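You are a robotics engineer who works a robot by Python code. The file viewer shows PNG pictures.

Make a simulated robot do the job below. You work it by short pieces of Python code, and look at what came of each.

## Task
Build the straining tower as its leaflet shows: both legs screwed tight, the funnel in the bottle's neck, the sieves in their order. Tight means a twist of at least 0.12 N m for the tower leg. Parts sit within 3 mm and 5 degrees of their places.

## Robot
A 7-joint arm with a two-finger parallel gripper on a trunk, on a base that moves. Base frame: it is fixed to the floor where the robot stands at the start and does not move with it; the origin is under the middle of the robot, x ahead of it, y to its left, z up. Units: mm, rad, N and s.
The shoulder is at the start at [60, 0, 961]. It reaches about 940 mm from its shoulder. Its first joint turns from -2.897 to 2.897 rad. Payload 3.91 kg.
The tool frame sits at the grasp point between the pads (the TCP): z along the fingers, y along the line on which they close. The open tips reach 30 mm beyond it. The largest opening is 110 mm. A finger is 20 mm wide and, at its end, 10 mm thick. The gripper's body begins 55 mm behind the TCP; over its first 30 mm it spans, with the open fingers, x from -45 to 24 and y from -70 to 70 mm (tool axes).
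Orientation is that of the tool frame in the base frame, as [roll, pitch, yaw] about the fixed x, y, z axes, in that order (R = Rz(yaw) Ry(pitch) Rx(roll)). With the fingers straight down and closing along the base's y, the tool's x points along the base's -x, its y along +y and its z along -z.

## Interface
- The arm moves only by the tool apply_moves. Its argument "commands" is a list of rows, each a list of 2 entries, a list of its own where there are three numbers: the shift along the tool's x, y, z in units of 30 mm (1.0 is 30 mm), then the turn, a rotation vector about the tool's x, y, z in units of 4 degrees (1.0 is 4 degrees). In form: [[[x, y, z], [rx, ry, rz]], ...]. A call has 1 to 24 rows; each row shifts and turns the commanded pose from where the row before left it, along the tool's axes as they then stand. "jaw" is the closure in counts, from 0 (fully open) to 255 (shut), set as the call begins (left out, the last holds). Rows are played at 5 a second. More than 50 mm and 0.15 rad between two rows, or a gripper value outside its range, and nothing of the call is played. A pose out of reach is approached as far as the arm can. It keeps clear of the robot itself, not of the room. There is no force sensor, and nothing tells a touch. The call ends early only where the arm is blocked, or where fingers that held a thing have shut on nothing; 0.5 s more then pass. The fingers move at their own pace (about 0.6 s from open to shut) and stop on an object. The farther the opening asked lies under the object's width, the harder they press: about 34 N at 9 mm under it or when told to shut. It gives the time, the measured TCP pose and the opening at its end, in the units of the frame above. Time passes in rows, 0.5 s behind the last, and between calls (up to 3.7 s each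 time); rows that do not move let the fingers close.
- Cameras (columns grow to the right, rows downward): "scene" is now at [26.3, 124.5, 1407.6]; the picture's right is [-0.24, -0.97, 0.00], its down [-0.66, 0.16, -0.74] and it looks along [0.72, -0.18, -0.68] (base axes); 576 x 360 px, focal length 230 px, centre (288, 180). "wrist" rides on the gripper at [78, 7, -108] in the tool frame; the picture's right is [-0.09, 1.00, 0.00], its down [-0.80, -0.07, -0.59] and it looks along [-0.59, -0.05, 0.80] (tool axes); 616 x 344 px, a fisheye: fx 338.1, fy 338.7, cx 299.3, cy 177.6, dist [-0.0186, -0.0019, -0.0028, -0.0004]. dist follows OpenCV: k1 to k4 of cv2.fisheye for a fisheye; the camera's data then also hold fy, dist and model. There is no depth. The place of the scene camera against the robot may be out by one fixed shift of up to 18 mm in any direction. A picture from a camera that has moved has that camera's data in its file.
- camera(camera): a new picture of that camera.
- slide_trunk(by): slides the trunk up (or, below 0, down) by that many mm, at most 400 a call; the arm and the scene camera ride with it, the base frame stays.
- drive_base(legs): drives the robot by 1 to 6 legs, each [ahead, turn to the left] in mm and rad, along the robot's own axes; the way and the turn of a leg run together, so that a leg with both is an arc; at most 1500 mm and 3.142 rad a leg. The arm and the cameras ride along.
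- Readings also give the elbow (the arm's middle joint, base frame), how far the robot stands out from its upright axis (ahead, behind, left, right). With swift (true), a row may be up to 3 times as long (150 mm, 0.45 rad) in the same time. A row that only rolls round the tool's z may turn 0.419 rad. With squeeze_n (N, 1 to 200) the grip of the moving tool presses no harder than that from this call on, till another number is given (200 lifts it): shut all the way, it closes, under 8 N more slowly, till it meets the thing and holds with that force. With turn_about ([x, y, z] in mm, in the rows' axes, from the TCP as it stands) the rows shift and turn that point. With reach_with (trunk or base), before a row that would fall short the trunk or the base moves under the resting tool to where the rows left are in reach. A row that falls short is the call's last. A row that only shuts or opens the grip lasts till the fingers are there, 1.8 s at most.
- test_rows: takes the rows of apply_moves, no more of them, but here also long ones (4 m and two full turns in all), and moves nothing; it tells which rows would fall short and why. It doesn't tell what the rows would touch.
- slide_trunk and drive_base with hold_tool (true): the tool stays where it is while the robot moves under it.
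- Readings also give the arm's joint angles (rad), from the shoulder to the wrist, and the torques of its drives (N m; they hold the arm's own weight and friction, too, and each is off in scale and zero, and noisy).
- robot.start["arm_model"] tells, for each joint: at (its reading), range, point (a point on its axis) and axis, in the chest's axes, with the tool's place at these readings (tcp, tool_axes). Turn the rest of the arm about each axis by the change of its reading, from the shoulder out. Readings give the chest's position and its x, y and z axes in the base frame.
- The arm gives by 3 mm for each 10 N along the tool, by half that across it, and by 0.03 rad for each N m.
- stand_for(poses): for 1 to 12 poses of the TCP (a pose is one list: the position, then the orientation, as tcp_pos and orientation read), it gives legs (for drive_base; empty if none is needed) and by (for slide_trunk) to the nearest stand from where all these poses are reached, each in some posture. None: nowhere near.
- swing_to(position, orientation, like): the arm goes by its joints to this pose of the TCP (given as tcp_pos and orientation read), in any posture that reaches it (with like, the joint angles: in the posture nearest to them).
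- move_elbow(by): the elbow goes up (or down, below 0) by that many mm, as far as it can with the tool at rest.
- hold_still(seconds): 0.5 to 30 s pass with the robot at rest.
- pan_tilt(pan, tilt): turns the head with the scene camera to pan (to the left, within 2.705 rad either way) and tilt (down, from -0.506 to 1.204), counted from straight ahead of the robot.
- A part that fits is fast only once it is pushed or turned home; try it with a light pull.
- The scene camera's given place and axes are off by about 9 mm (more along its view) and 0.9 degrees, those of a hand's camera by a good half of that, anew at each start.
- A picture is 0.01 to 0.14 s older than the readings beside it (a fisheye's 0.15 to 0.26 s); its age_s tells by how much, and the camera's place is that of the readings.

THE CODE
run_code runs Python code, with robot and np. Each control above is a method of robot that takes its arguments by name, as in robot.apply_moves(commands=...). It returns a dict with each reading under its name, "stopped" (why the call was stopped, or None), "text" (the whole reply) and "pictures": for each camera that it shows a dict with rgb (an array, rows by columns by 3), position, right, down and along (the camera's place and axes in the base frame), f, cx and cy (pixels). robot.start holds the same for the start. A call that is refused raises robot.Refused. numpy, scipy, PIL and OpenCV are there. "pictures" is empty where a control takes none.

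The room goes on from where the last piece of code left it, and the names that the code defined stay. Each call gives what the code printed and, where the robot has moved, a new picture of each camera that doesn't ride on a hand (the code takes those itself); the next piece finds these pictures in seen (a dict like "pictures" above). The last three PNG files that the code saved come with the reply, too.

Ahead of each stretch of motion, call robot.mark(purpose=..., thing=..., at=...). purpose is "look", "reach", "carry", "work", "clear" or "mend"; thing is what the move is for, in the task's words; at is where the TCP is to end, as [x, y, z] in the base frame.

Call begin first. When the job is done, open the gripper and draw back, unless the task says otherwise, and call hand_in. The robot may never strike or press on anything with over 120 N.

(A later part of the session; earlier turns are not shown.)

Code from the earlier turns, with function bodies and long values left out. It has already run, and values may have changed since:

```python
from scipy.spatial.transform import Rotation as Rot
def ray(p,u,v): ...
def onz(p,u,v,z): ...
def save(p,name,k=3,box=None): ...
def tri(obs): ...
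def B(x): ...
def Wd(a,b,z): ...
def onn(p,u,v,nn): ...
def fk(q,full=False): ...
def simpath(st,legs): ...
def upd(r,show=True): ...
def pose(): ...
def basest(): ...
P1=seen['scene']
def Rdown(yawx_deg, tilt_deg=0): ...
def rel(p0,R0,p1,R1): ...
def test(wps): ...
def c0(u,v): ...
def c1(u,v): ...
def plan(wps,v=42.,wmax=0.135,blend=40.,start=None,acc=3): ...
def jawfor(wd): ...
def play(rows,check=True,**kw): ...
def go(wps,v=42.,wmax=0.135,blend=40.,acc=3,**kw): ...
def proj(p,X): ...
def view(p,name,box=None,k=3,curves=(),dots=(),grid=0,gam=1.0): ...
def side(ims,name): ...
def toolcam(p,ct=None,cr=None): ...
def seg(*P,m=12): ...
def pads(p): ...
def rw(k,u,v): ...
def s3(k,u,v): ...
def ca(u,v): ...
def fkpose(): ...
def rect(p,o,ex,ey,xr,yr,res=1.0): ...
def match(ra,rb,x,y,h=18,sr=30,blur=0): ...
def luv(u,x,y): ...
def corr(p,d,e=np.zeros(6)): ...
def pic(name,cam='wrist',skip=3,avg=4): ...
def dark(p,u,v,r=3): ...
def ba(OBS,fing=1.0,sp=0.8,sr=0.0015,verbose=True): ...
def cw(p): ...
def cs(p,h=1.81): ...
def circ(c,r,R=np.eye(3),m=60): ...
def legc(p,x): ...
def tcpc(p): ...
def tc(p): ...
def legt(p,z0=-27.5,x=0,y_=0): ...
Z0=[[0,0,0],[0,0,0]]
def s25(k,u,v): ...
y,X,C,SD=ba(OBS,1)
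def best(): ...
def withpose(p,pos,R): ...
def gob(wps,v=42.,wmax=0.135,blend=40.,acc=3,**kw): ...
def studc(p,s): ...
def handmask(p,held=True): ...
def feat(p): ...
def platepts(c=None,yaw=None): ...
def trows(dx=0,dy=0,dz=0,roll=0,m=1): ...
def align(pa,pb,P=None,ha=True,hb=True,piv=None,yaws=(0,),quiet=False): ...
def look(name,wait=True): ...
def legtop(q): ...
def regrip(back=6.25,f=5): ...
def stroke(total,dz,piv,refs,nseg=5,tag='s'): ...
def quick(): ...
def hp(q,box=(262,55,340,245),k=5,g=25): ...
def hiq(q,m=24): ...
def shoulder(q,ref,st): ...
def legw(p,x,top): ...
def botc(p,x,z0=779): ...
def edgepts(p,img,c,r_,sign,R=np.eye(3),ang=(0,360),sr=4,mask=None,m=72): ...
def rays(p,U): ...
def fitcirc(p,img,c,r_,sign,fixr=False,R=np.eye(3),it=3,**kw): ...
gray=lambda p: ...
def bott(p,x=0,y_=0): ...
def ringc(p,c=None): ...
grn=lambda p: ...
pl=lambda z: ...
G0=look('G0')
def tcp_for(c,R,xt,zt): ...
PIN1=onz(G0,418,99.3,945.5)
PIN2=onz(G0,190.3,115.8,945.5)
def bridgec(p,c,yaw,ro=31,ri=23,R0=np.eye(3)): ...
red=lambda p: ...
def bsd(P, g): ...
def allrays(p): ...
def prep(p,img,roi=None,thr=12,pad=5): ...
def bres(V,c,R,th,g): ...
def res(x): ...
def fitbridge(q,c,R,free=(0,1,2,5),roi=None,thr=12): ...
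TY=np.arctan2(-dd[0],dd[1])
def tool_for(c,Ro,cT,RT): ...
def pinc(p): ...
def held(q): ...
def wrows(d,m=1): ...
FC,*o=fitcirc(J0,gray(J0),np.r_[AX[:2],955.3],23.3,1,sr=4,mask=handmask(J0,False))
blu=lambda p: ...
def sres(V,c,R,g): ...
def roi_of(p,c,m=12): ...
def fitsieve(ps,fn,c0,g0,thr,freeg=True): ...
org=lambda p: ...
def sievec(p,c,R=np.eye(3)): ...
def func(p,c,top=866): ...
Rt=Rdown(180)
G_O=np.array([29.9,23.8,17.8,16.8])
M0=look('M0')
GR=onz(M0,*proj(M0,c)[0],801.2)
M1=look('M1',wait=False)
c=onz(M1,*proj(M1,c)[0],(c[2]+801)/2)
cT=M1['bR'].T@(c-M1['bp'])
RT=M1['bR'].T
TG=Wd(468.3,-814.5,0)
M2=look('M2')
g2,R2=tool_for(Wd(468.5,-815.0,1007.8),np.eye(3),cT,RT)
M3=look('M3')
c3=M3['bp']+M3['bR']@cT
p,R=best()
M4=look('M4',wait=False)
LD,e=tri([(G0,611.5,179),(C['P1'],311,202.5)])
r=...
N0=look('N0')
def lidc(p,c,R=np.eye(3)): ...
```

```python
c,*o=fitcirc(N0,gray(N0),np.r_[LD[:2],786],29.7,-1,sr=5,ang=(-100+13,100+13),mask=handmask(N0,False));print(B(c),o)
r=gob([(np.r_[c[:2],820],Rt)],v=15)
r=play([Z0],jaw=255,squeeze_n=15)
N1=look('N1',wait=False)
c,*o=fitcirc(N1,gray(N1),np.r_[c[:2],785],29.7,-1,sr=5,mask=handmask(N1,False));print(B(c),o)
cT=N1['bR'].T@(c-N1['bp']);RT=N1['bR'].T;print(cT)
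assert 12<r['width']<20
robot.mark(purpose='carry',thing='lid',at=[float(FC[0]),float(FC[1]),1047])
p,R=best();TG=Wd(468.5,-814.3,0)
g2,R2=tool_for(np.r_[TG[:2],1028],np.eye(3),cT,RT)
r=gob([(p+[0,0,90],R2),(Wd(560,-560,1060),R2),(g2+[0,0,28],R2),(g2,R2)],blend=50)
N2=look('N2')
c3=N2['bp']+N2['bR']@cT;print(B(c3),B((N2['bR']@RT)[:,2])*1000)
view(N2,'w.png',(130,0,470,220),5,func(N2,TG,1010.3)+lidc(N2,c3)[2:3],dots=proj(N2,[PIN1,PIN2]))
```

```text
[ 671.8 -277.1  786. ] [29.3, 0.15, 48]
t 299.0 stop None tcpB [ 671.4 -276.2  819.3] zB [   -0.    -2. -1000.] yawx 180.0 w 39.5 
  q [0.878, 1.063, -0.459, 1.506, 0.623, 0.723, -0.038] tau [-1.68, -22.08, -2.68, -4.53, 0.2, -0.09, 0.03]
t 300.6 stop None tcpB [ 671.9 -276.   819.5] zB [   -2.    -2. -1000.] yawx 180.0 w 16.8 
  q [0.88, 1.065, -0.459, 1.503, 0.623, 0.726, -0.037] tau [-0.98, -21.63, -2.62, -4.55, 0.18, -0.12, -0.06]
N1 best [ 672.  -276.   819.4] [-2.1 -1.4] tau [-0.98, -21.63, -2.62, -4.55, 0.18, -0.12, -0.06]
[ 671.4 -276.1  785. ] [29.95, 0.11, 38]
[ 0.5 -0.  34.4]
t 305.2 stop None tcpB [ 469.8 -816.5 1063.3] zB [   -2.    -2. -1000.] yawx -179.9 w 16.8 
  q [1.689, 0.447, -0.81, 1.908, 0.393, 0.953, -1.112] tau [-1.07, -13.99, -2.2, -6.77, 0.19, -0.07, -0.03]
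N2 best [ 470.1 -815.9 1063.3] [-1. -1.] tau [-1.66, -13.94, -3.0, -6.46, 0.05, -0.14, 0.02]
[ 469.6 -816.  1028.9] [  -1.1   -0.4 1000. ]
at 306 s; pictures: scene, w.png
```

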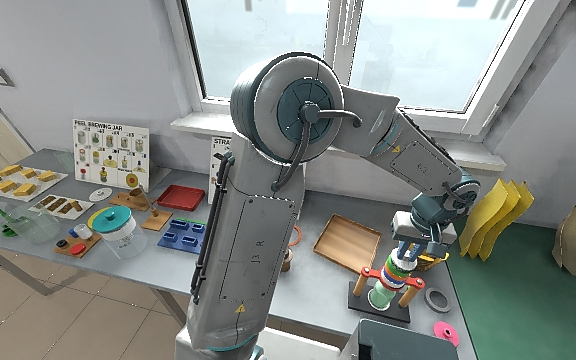

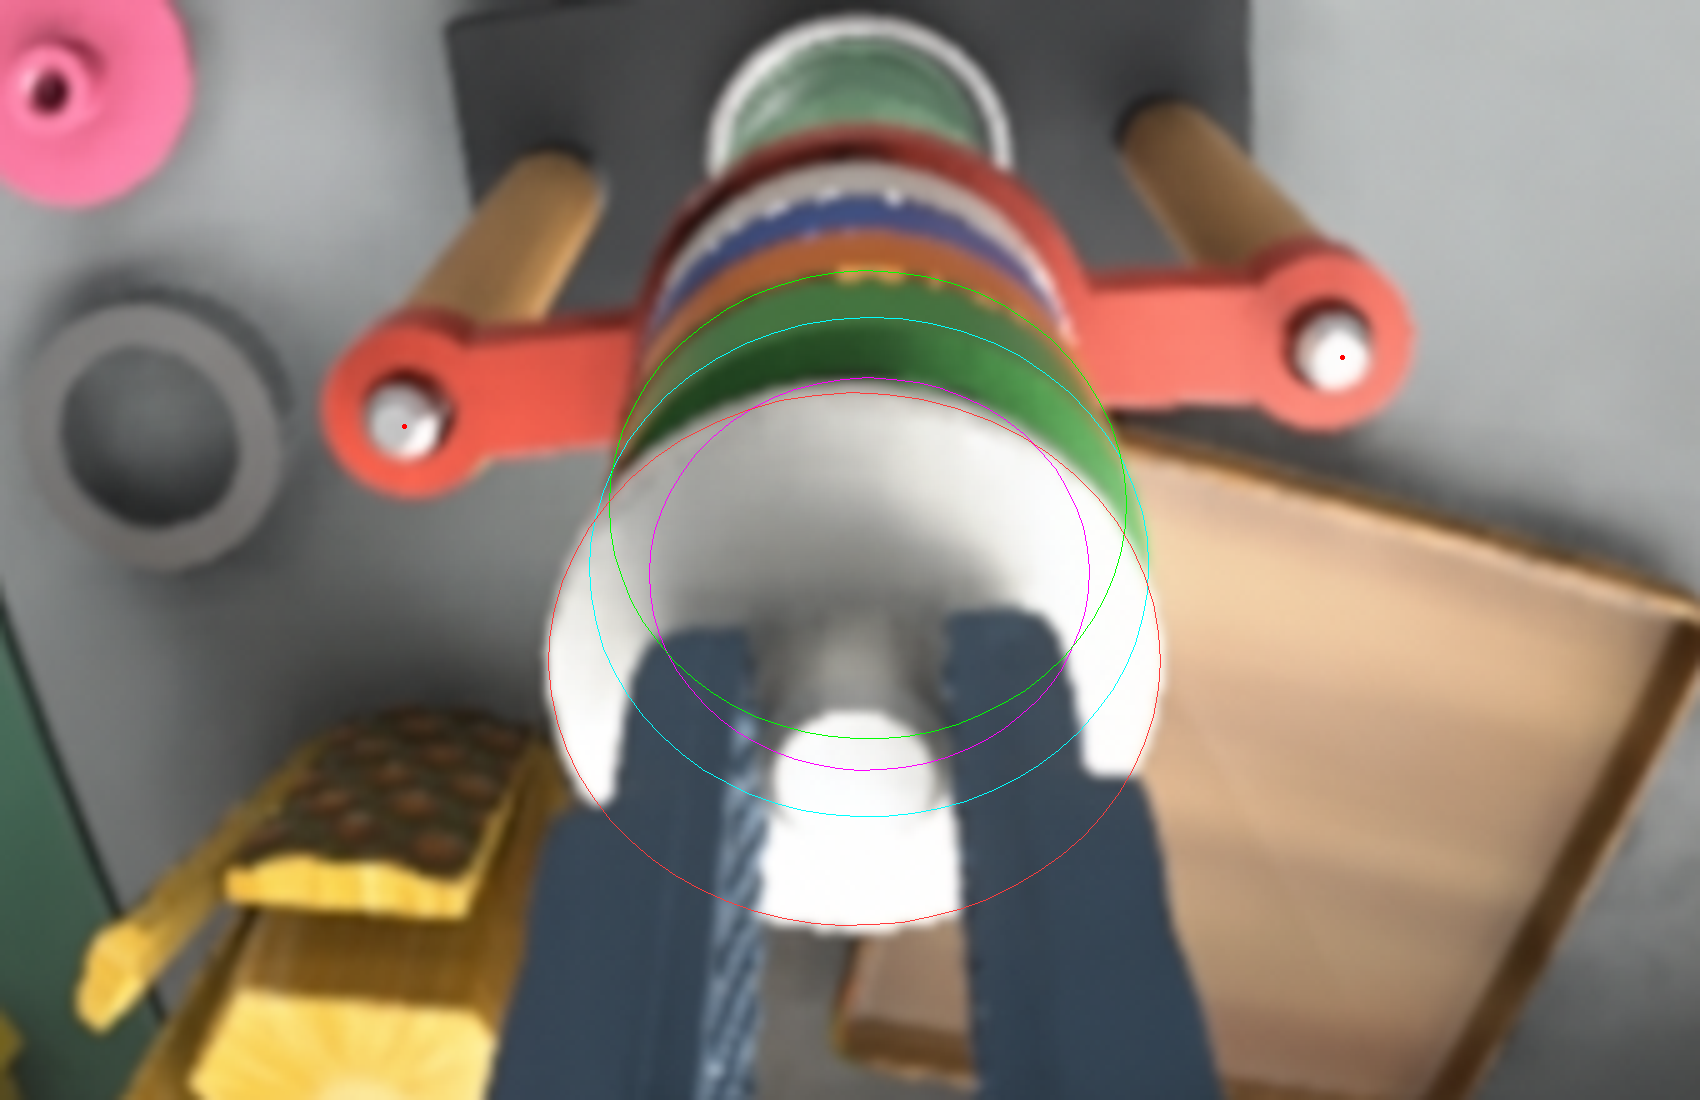

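```python
g2,R2=tool_for(Wd(468.6,-815.1,1010),np.eye(3),cT,RT)
r=gob([(g2+[0,0,13],R2),(g2,R2)],v=4,blend=2,acc=2)
N3=look('N3')
c3=N3['bp']+N3['bR']@cT;print(B(c3),B((N3['bR']@RT)[:,2])*1000)
view(N3,'w.png',(130,0,470,220),5,dots=proj(N3,[PIN1,PIN2]))
```

```text
t 307.2 stop None tcpB [ 468.5 -815.3 1047.6] zB [   -0.    -2. -1000.] yawx 180.0 w 16.8 
  q [1.703, 0.468, -0.792, 1.929, 0.415, 0.915, -1.129] tau [-0.48, -9.69, -0.81, -2.88, 0.23, -0.42, 0.03]
N3 best [ 469.2 -815.  1047.6] [ 0.3 -1.9] tau [-1.1, -10.22, -1.24, -3.22, 0.09, -0.26, 0.03]
[ 468.7 -815.  1013.2] [  -2.4    0.4 1000. ]
at 308 s; pictures: scene, w.png
```

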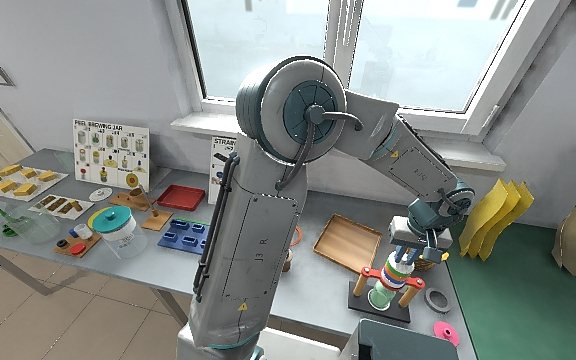

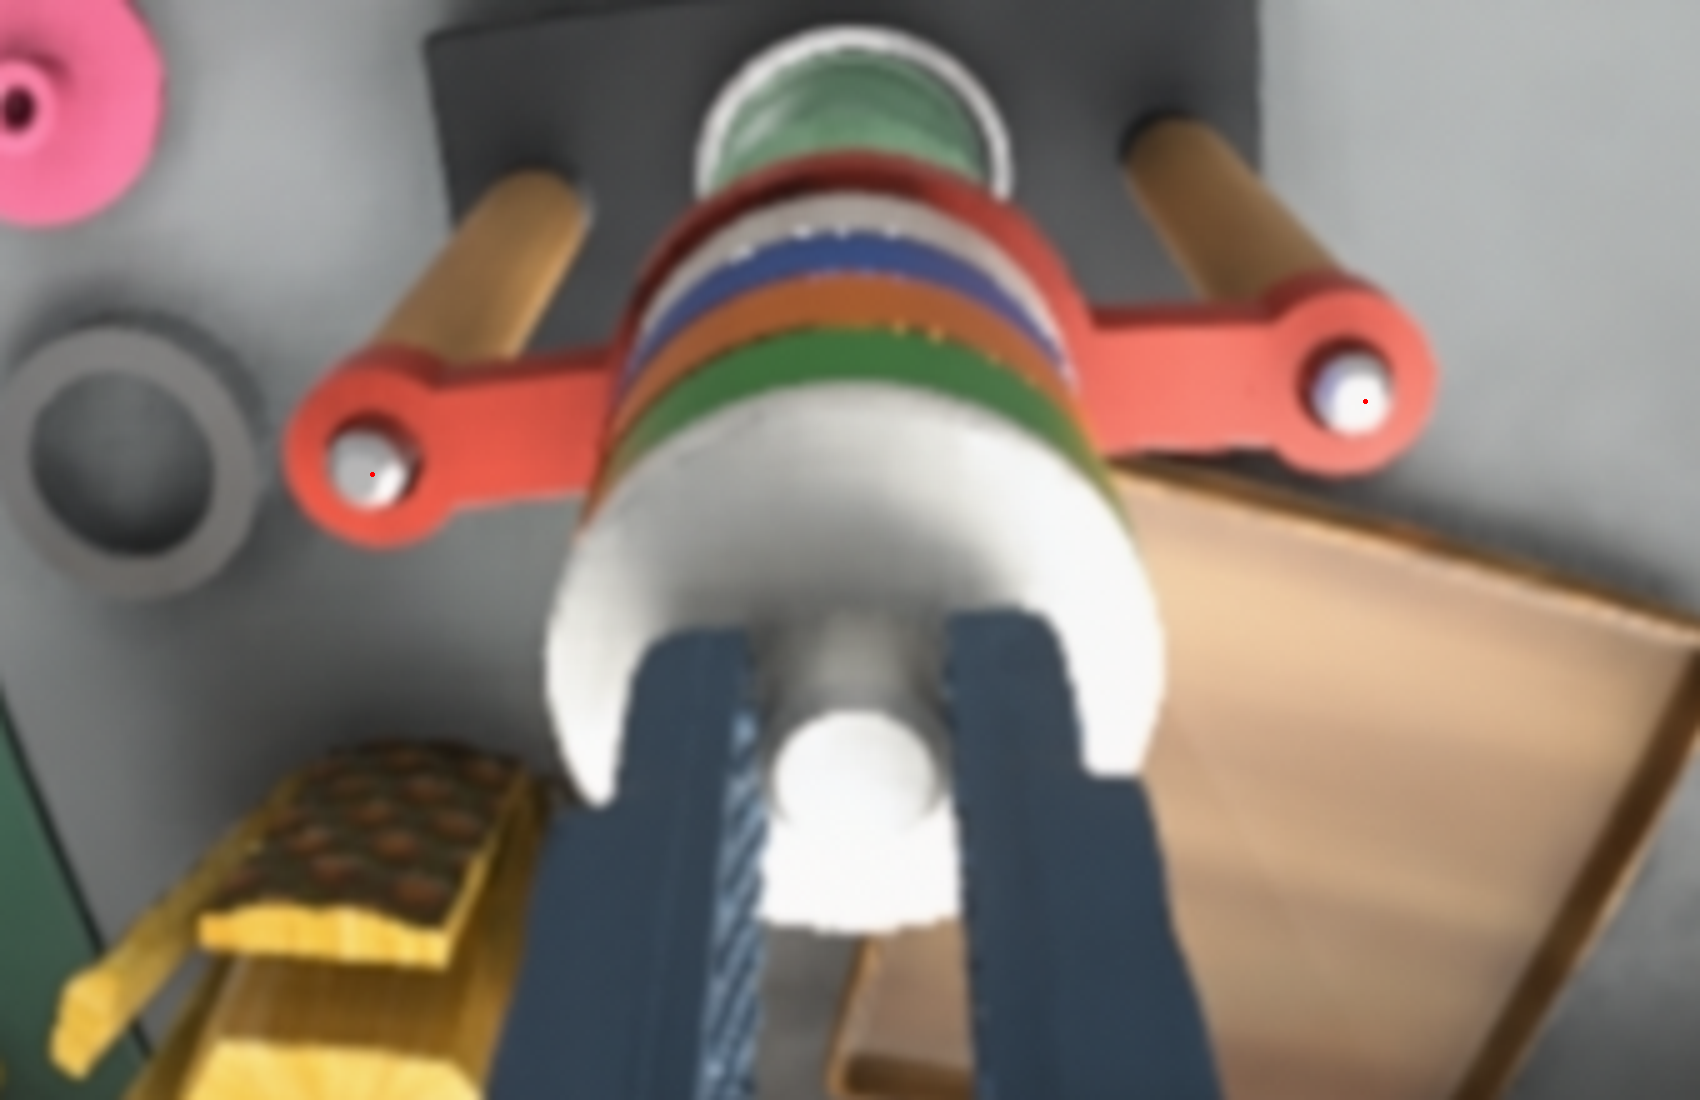

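```python
robot.mark(purpose='clear',thing='lid',at=Wd(460,-600,1100).tolist())
r=play(wrows(Wd(0,0,3),1))
r=play([Z0],jaw=jawfor(45))
p,R=best()
r=gob([(p+[0,0,55],Rt),(Wd(460,-600,1100),Rt)],blend=25,jaw=0)
Z1=look('Z1')
Pz=pic('Pz','scene',skip=0,avg=8)
side([view(Z1,None,(0,0,260,220),4),view(Pz,None,(335,235,445,335),8)],'w.png')
view(Pz,'a.png',None,3)
```

```text
t 308.1 stop None tcpB [ 468.1 -815.3 1047.6] zB [    2.    -2. -1000.] yawx -179.9 w 16.8 
  q [1.702, 0.463, -0.792, 1.934, 0.415, 0.911, -1.131] tau [-1.36, -12.76, -2.19, -4.49, -0.16, 0.03, 0.07]
t 308.8 stop None tcpB [ 468.1 -813.5 1046.2] zB [    2.    -2. -1000.] yawx 180.0 w 45.0 
  q [1.702, 0.464, -0.792, 1.937, 0.415, 0.908, -1.133] tau [-1.42, -13.5, -2.69, -6.05, 0.04, -0.05, 0.04]
t 311.0 stop None tcpB [ 460.2 -601.  1102.5] zB [    2.     1. -1000.] yawx 179.9 w 109.6 
  q [1.098, -0.003, -0.778, 2.231, -0.002, 0.913, -0.3] tau [-0.83, -6.03, 0.82, -6.82, 0.21, -0.04, 0.01]
Z1 best [ 460.7 -600.  1102.3] [1.9 3.3] tau [-1.24, -6.07, 1.16, -6.65, 0.19, -0.07, 0.0]
at 312 s; pictures: scene, w.png, a.png
```

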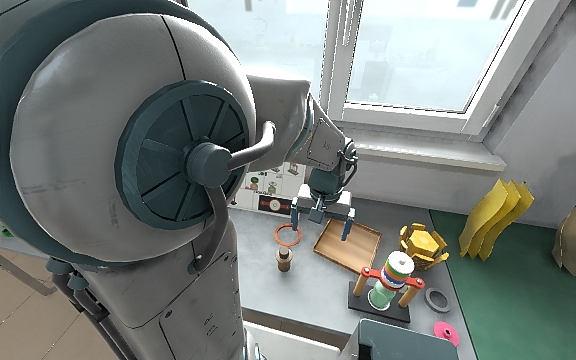

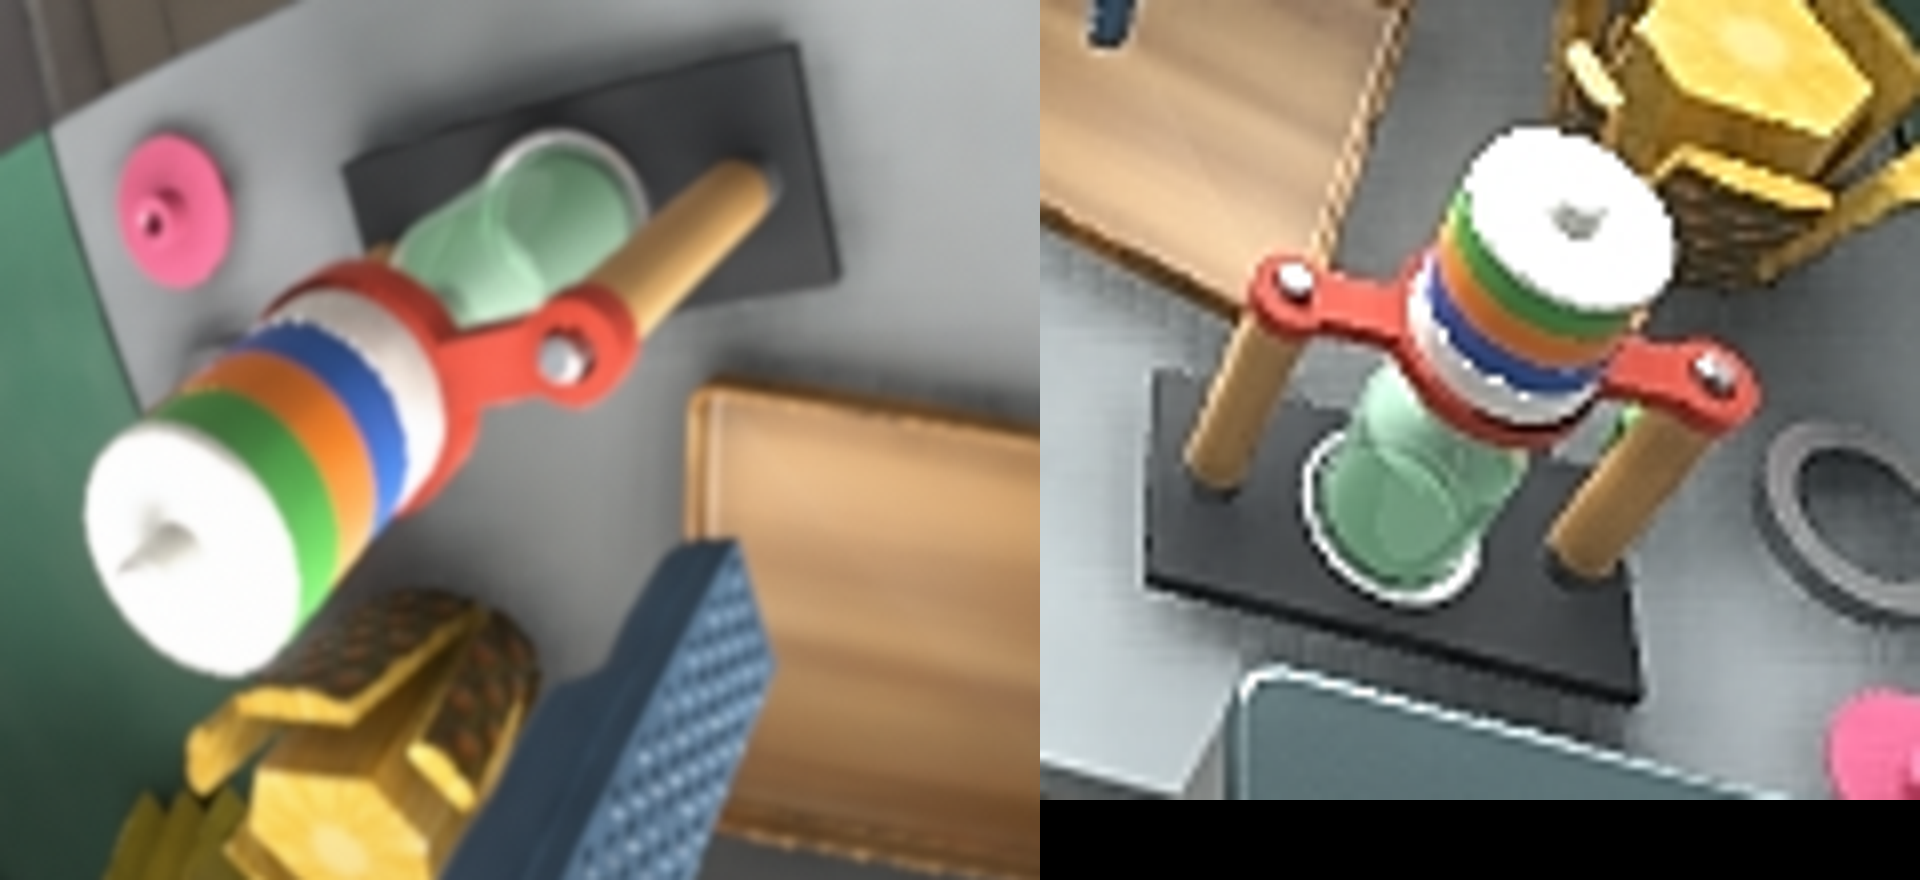

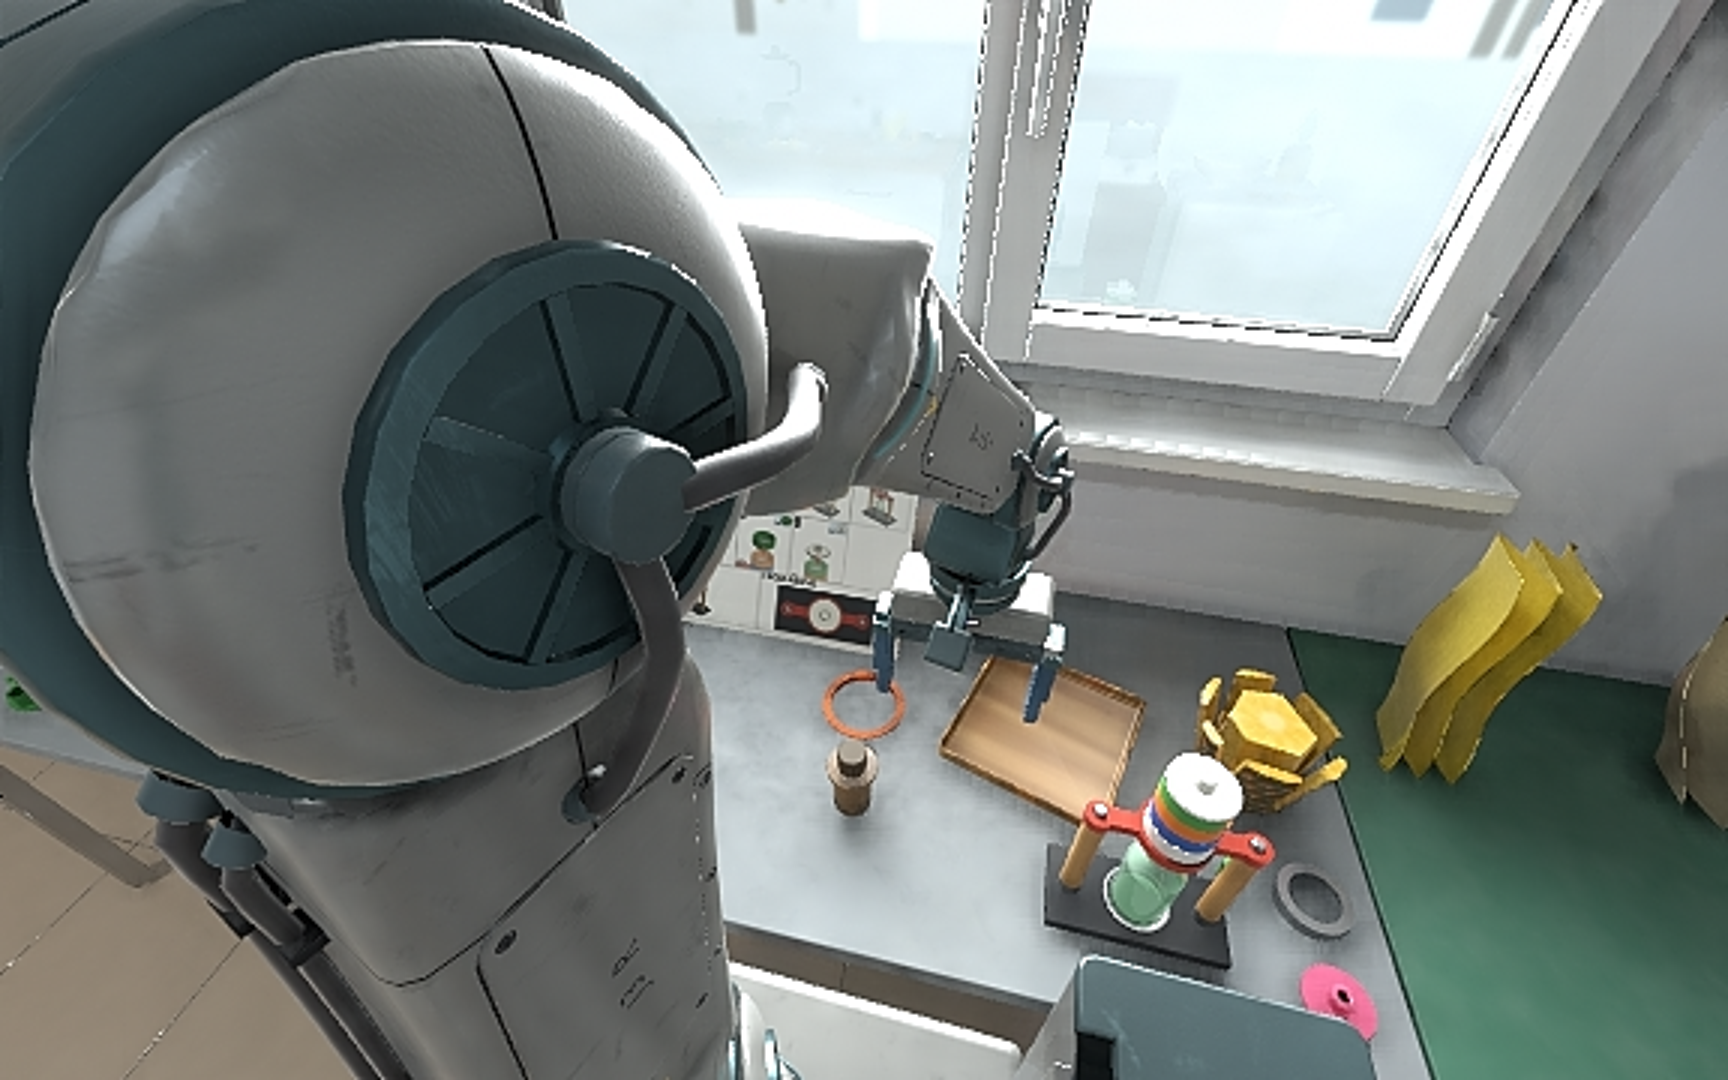

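```python
A_=Wd(468.5,-814.3,0)
cur=[proj(Z1,circ([A_[0],A_[1],z],r_)) for z,r_ in ((938.5,29.7),(956,29.7),(974,29.7),(992,29.7),(1010,29.7),(1014,29.7),(797,33.2))]
cur+=[proj(Z1,circ([PIN1[0],PIN1[1],z],r_)) for z,r_ in ((794,11),(926.5,13.1))]
cur+=[proj(Z1,A_+Rot.from_euler('z',TY).apply(seg([-41.5,-88.7,794],[41.5,-88.7,794],[41.5,88.7,794],[-41.5,88.7,794],[-41.5,-88.7,794])))]
view(Z1,'w.png',(10,0,220,180),6,cur,gam=.8)
```

```text
at 312 s; pictures: w.png
```

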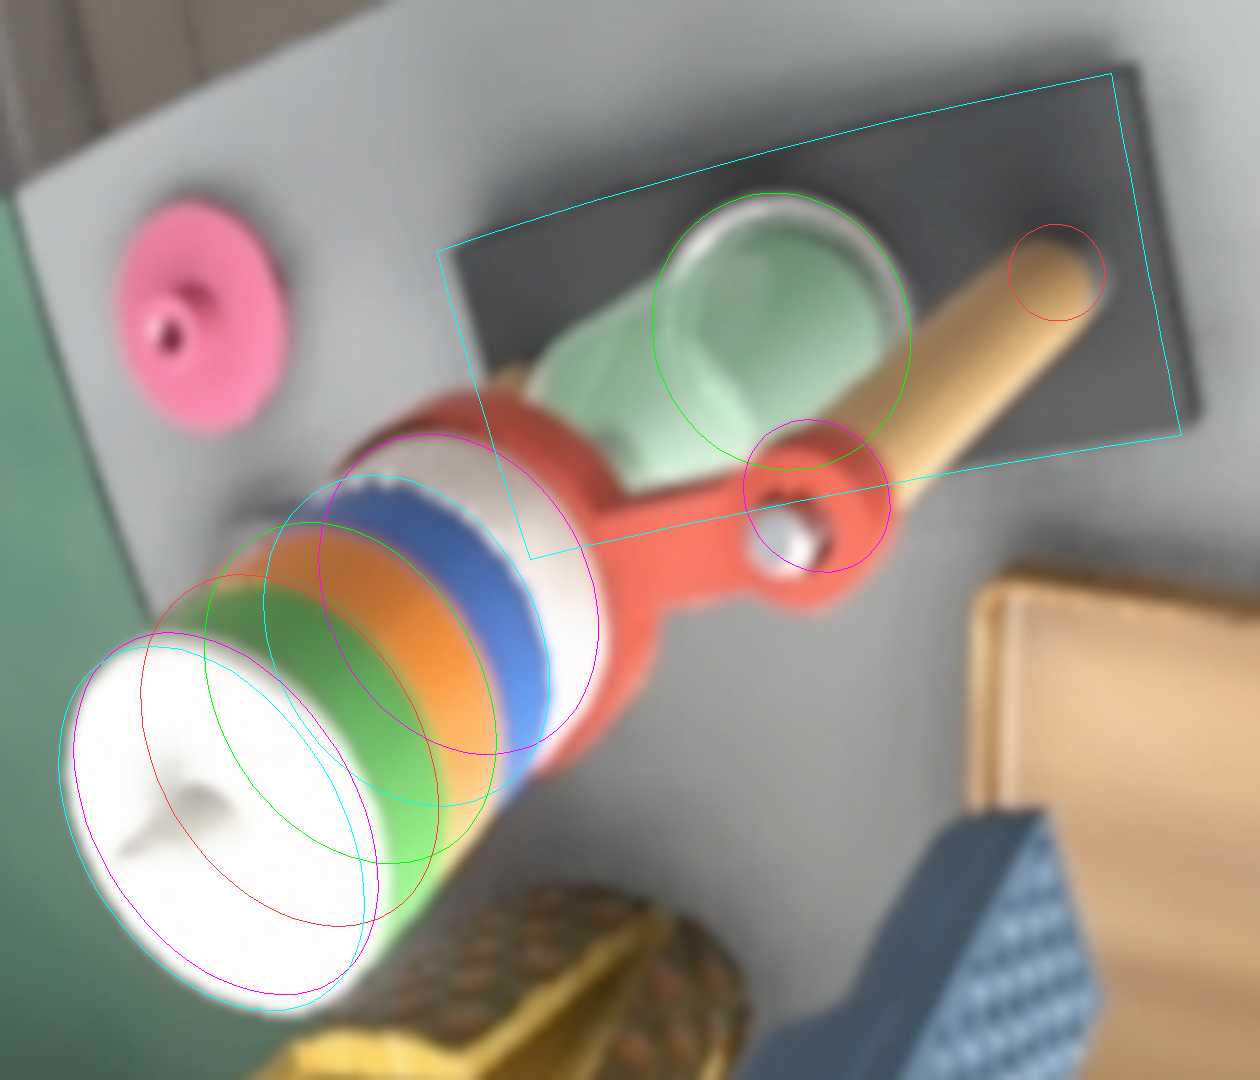

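Request:
hand_in()

```text
Handed in.
```

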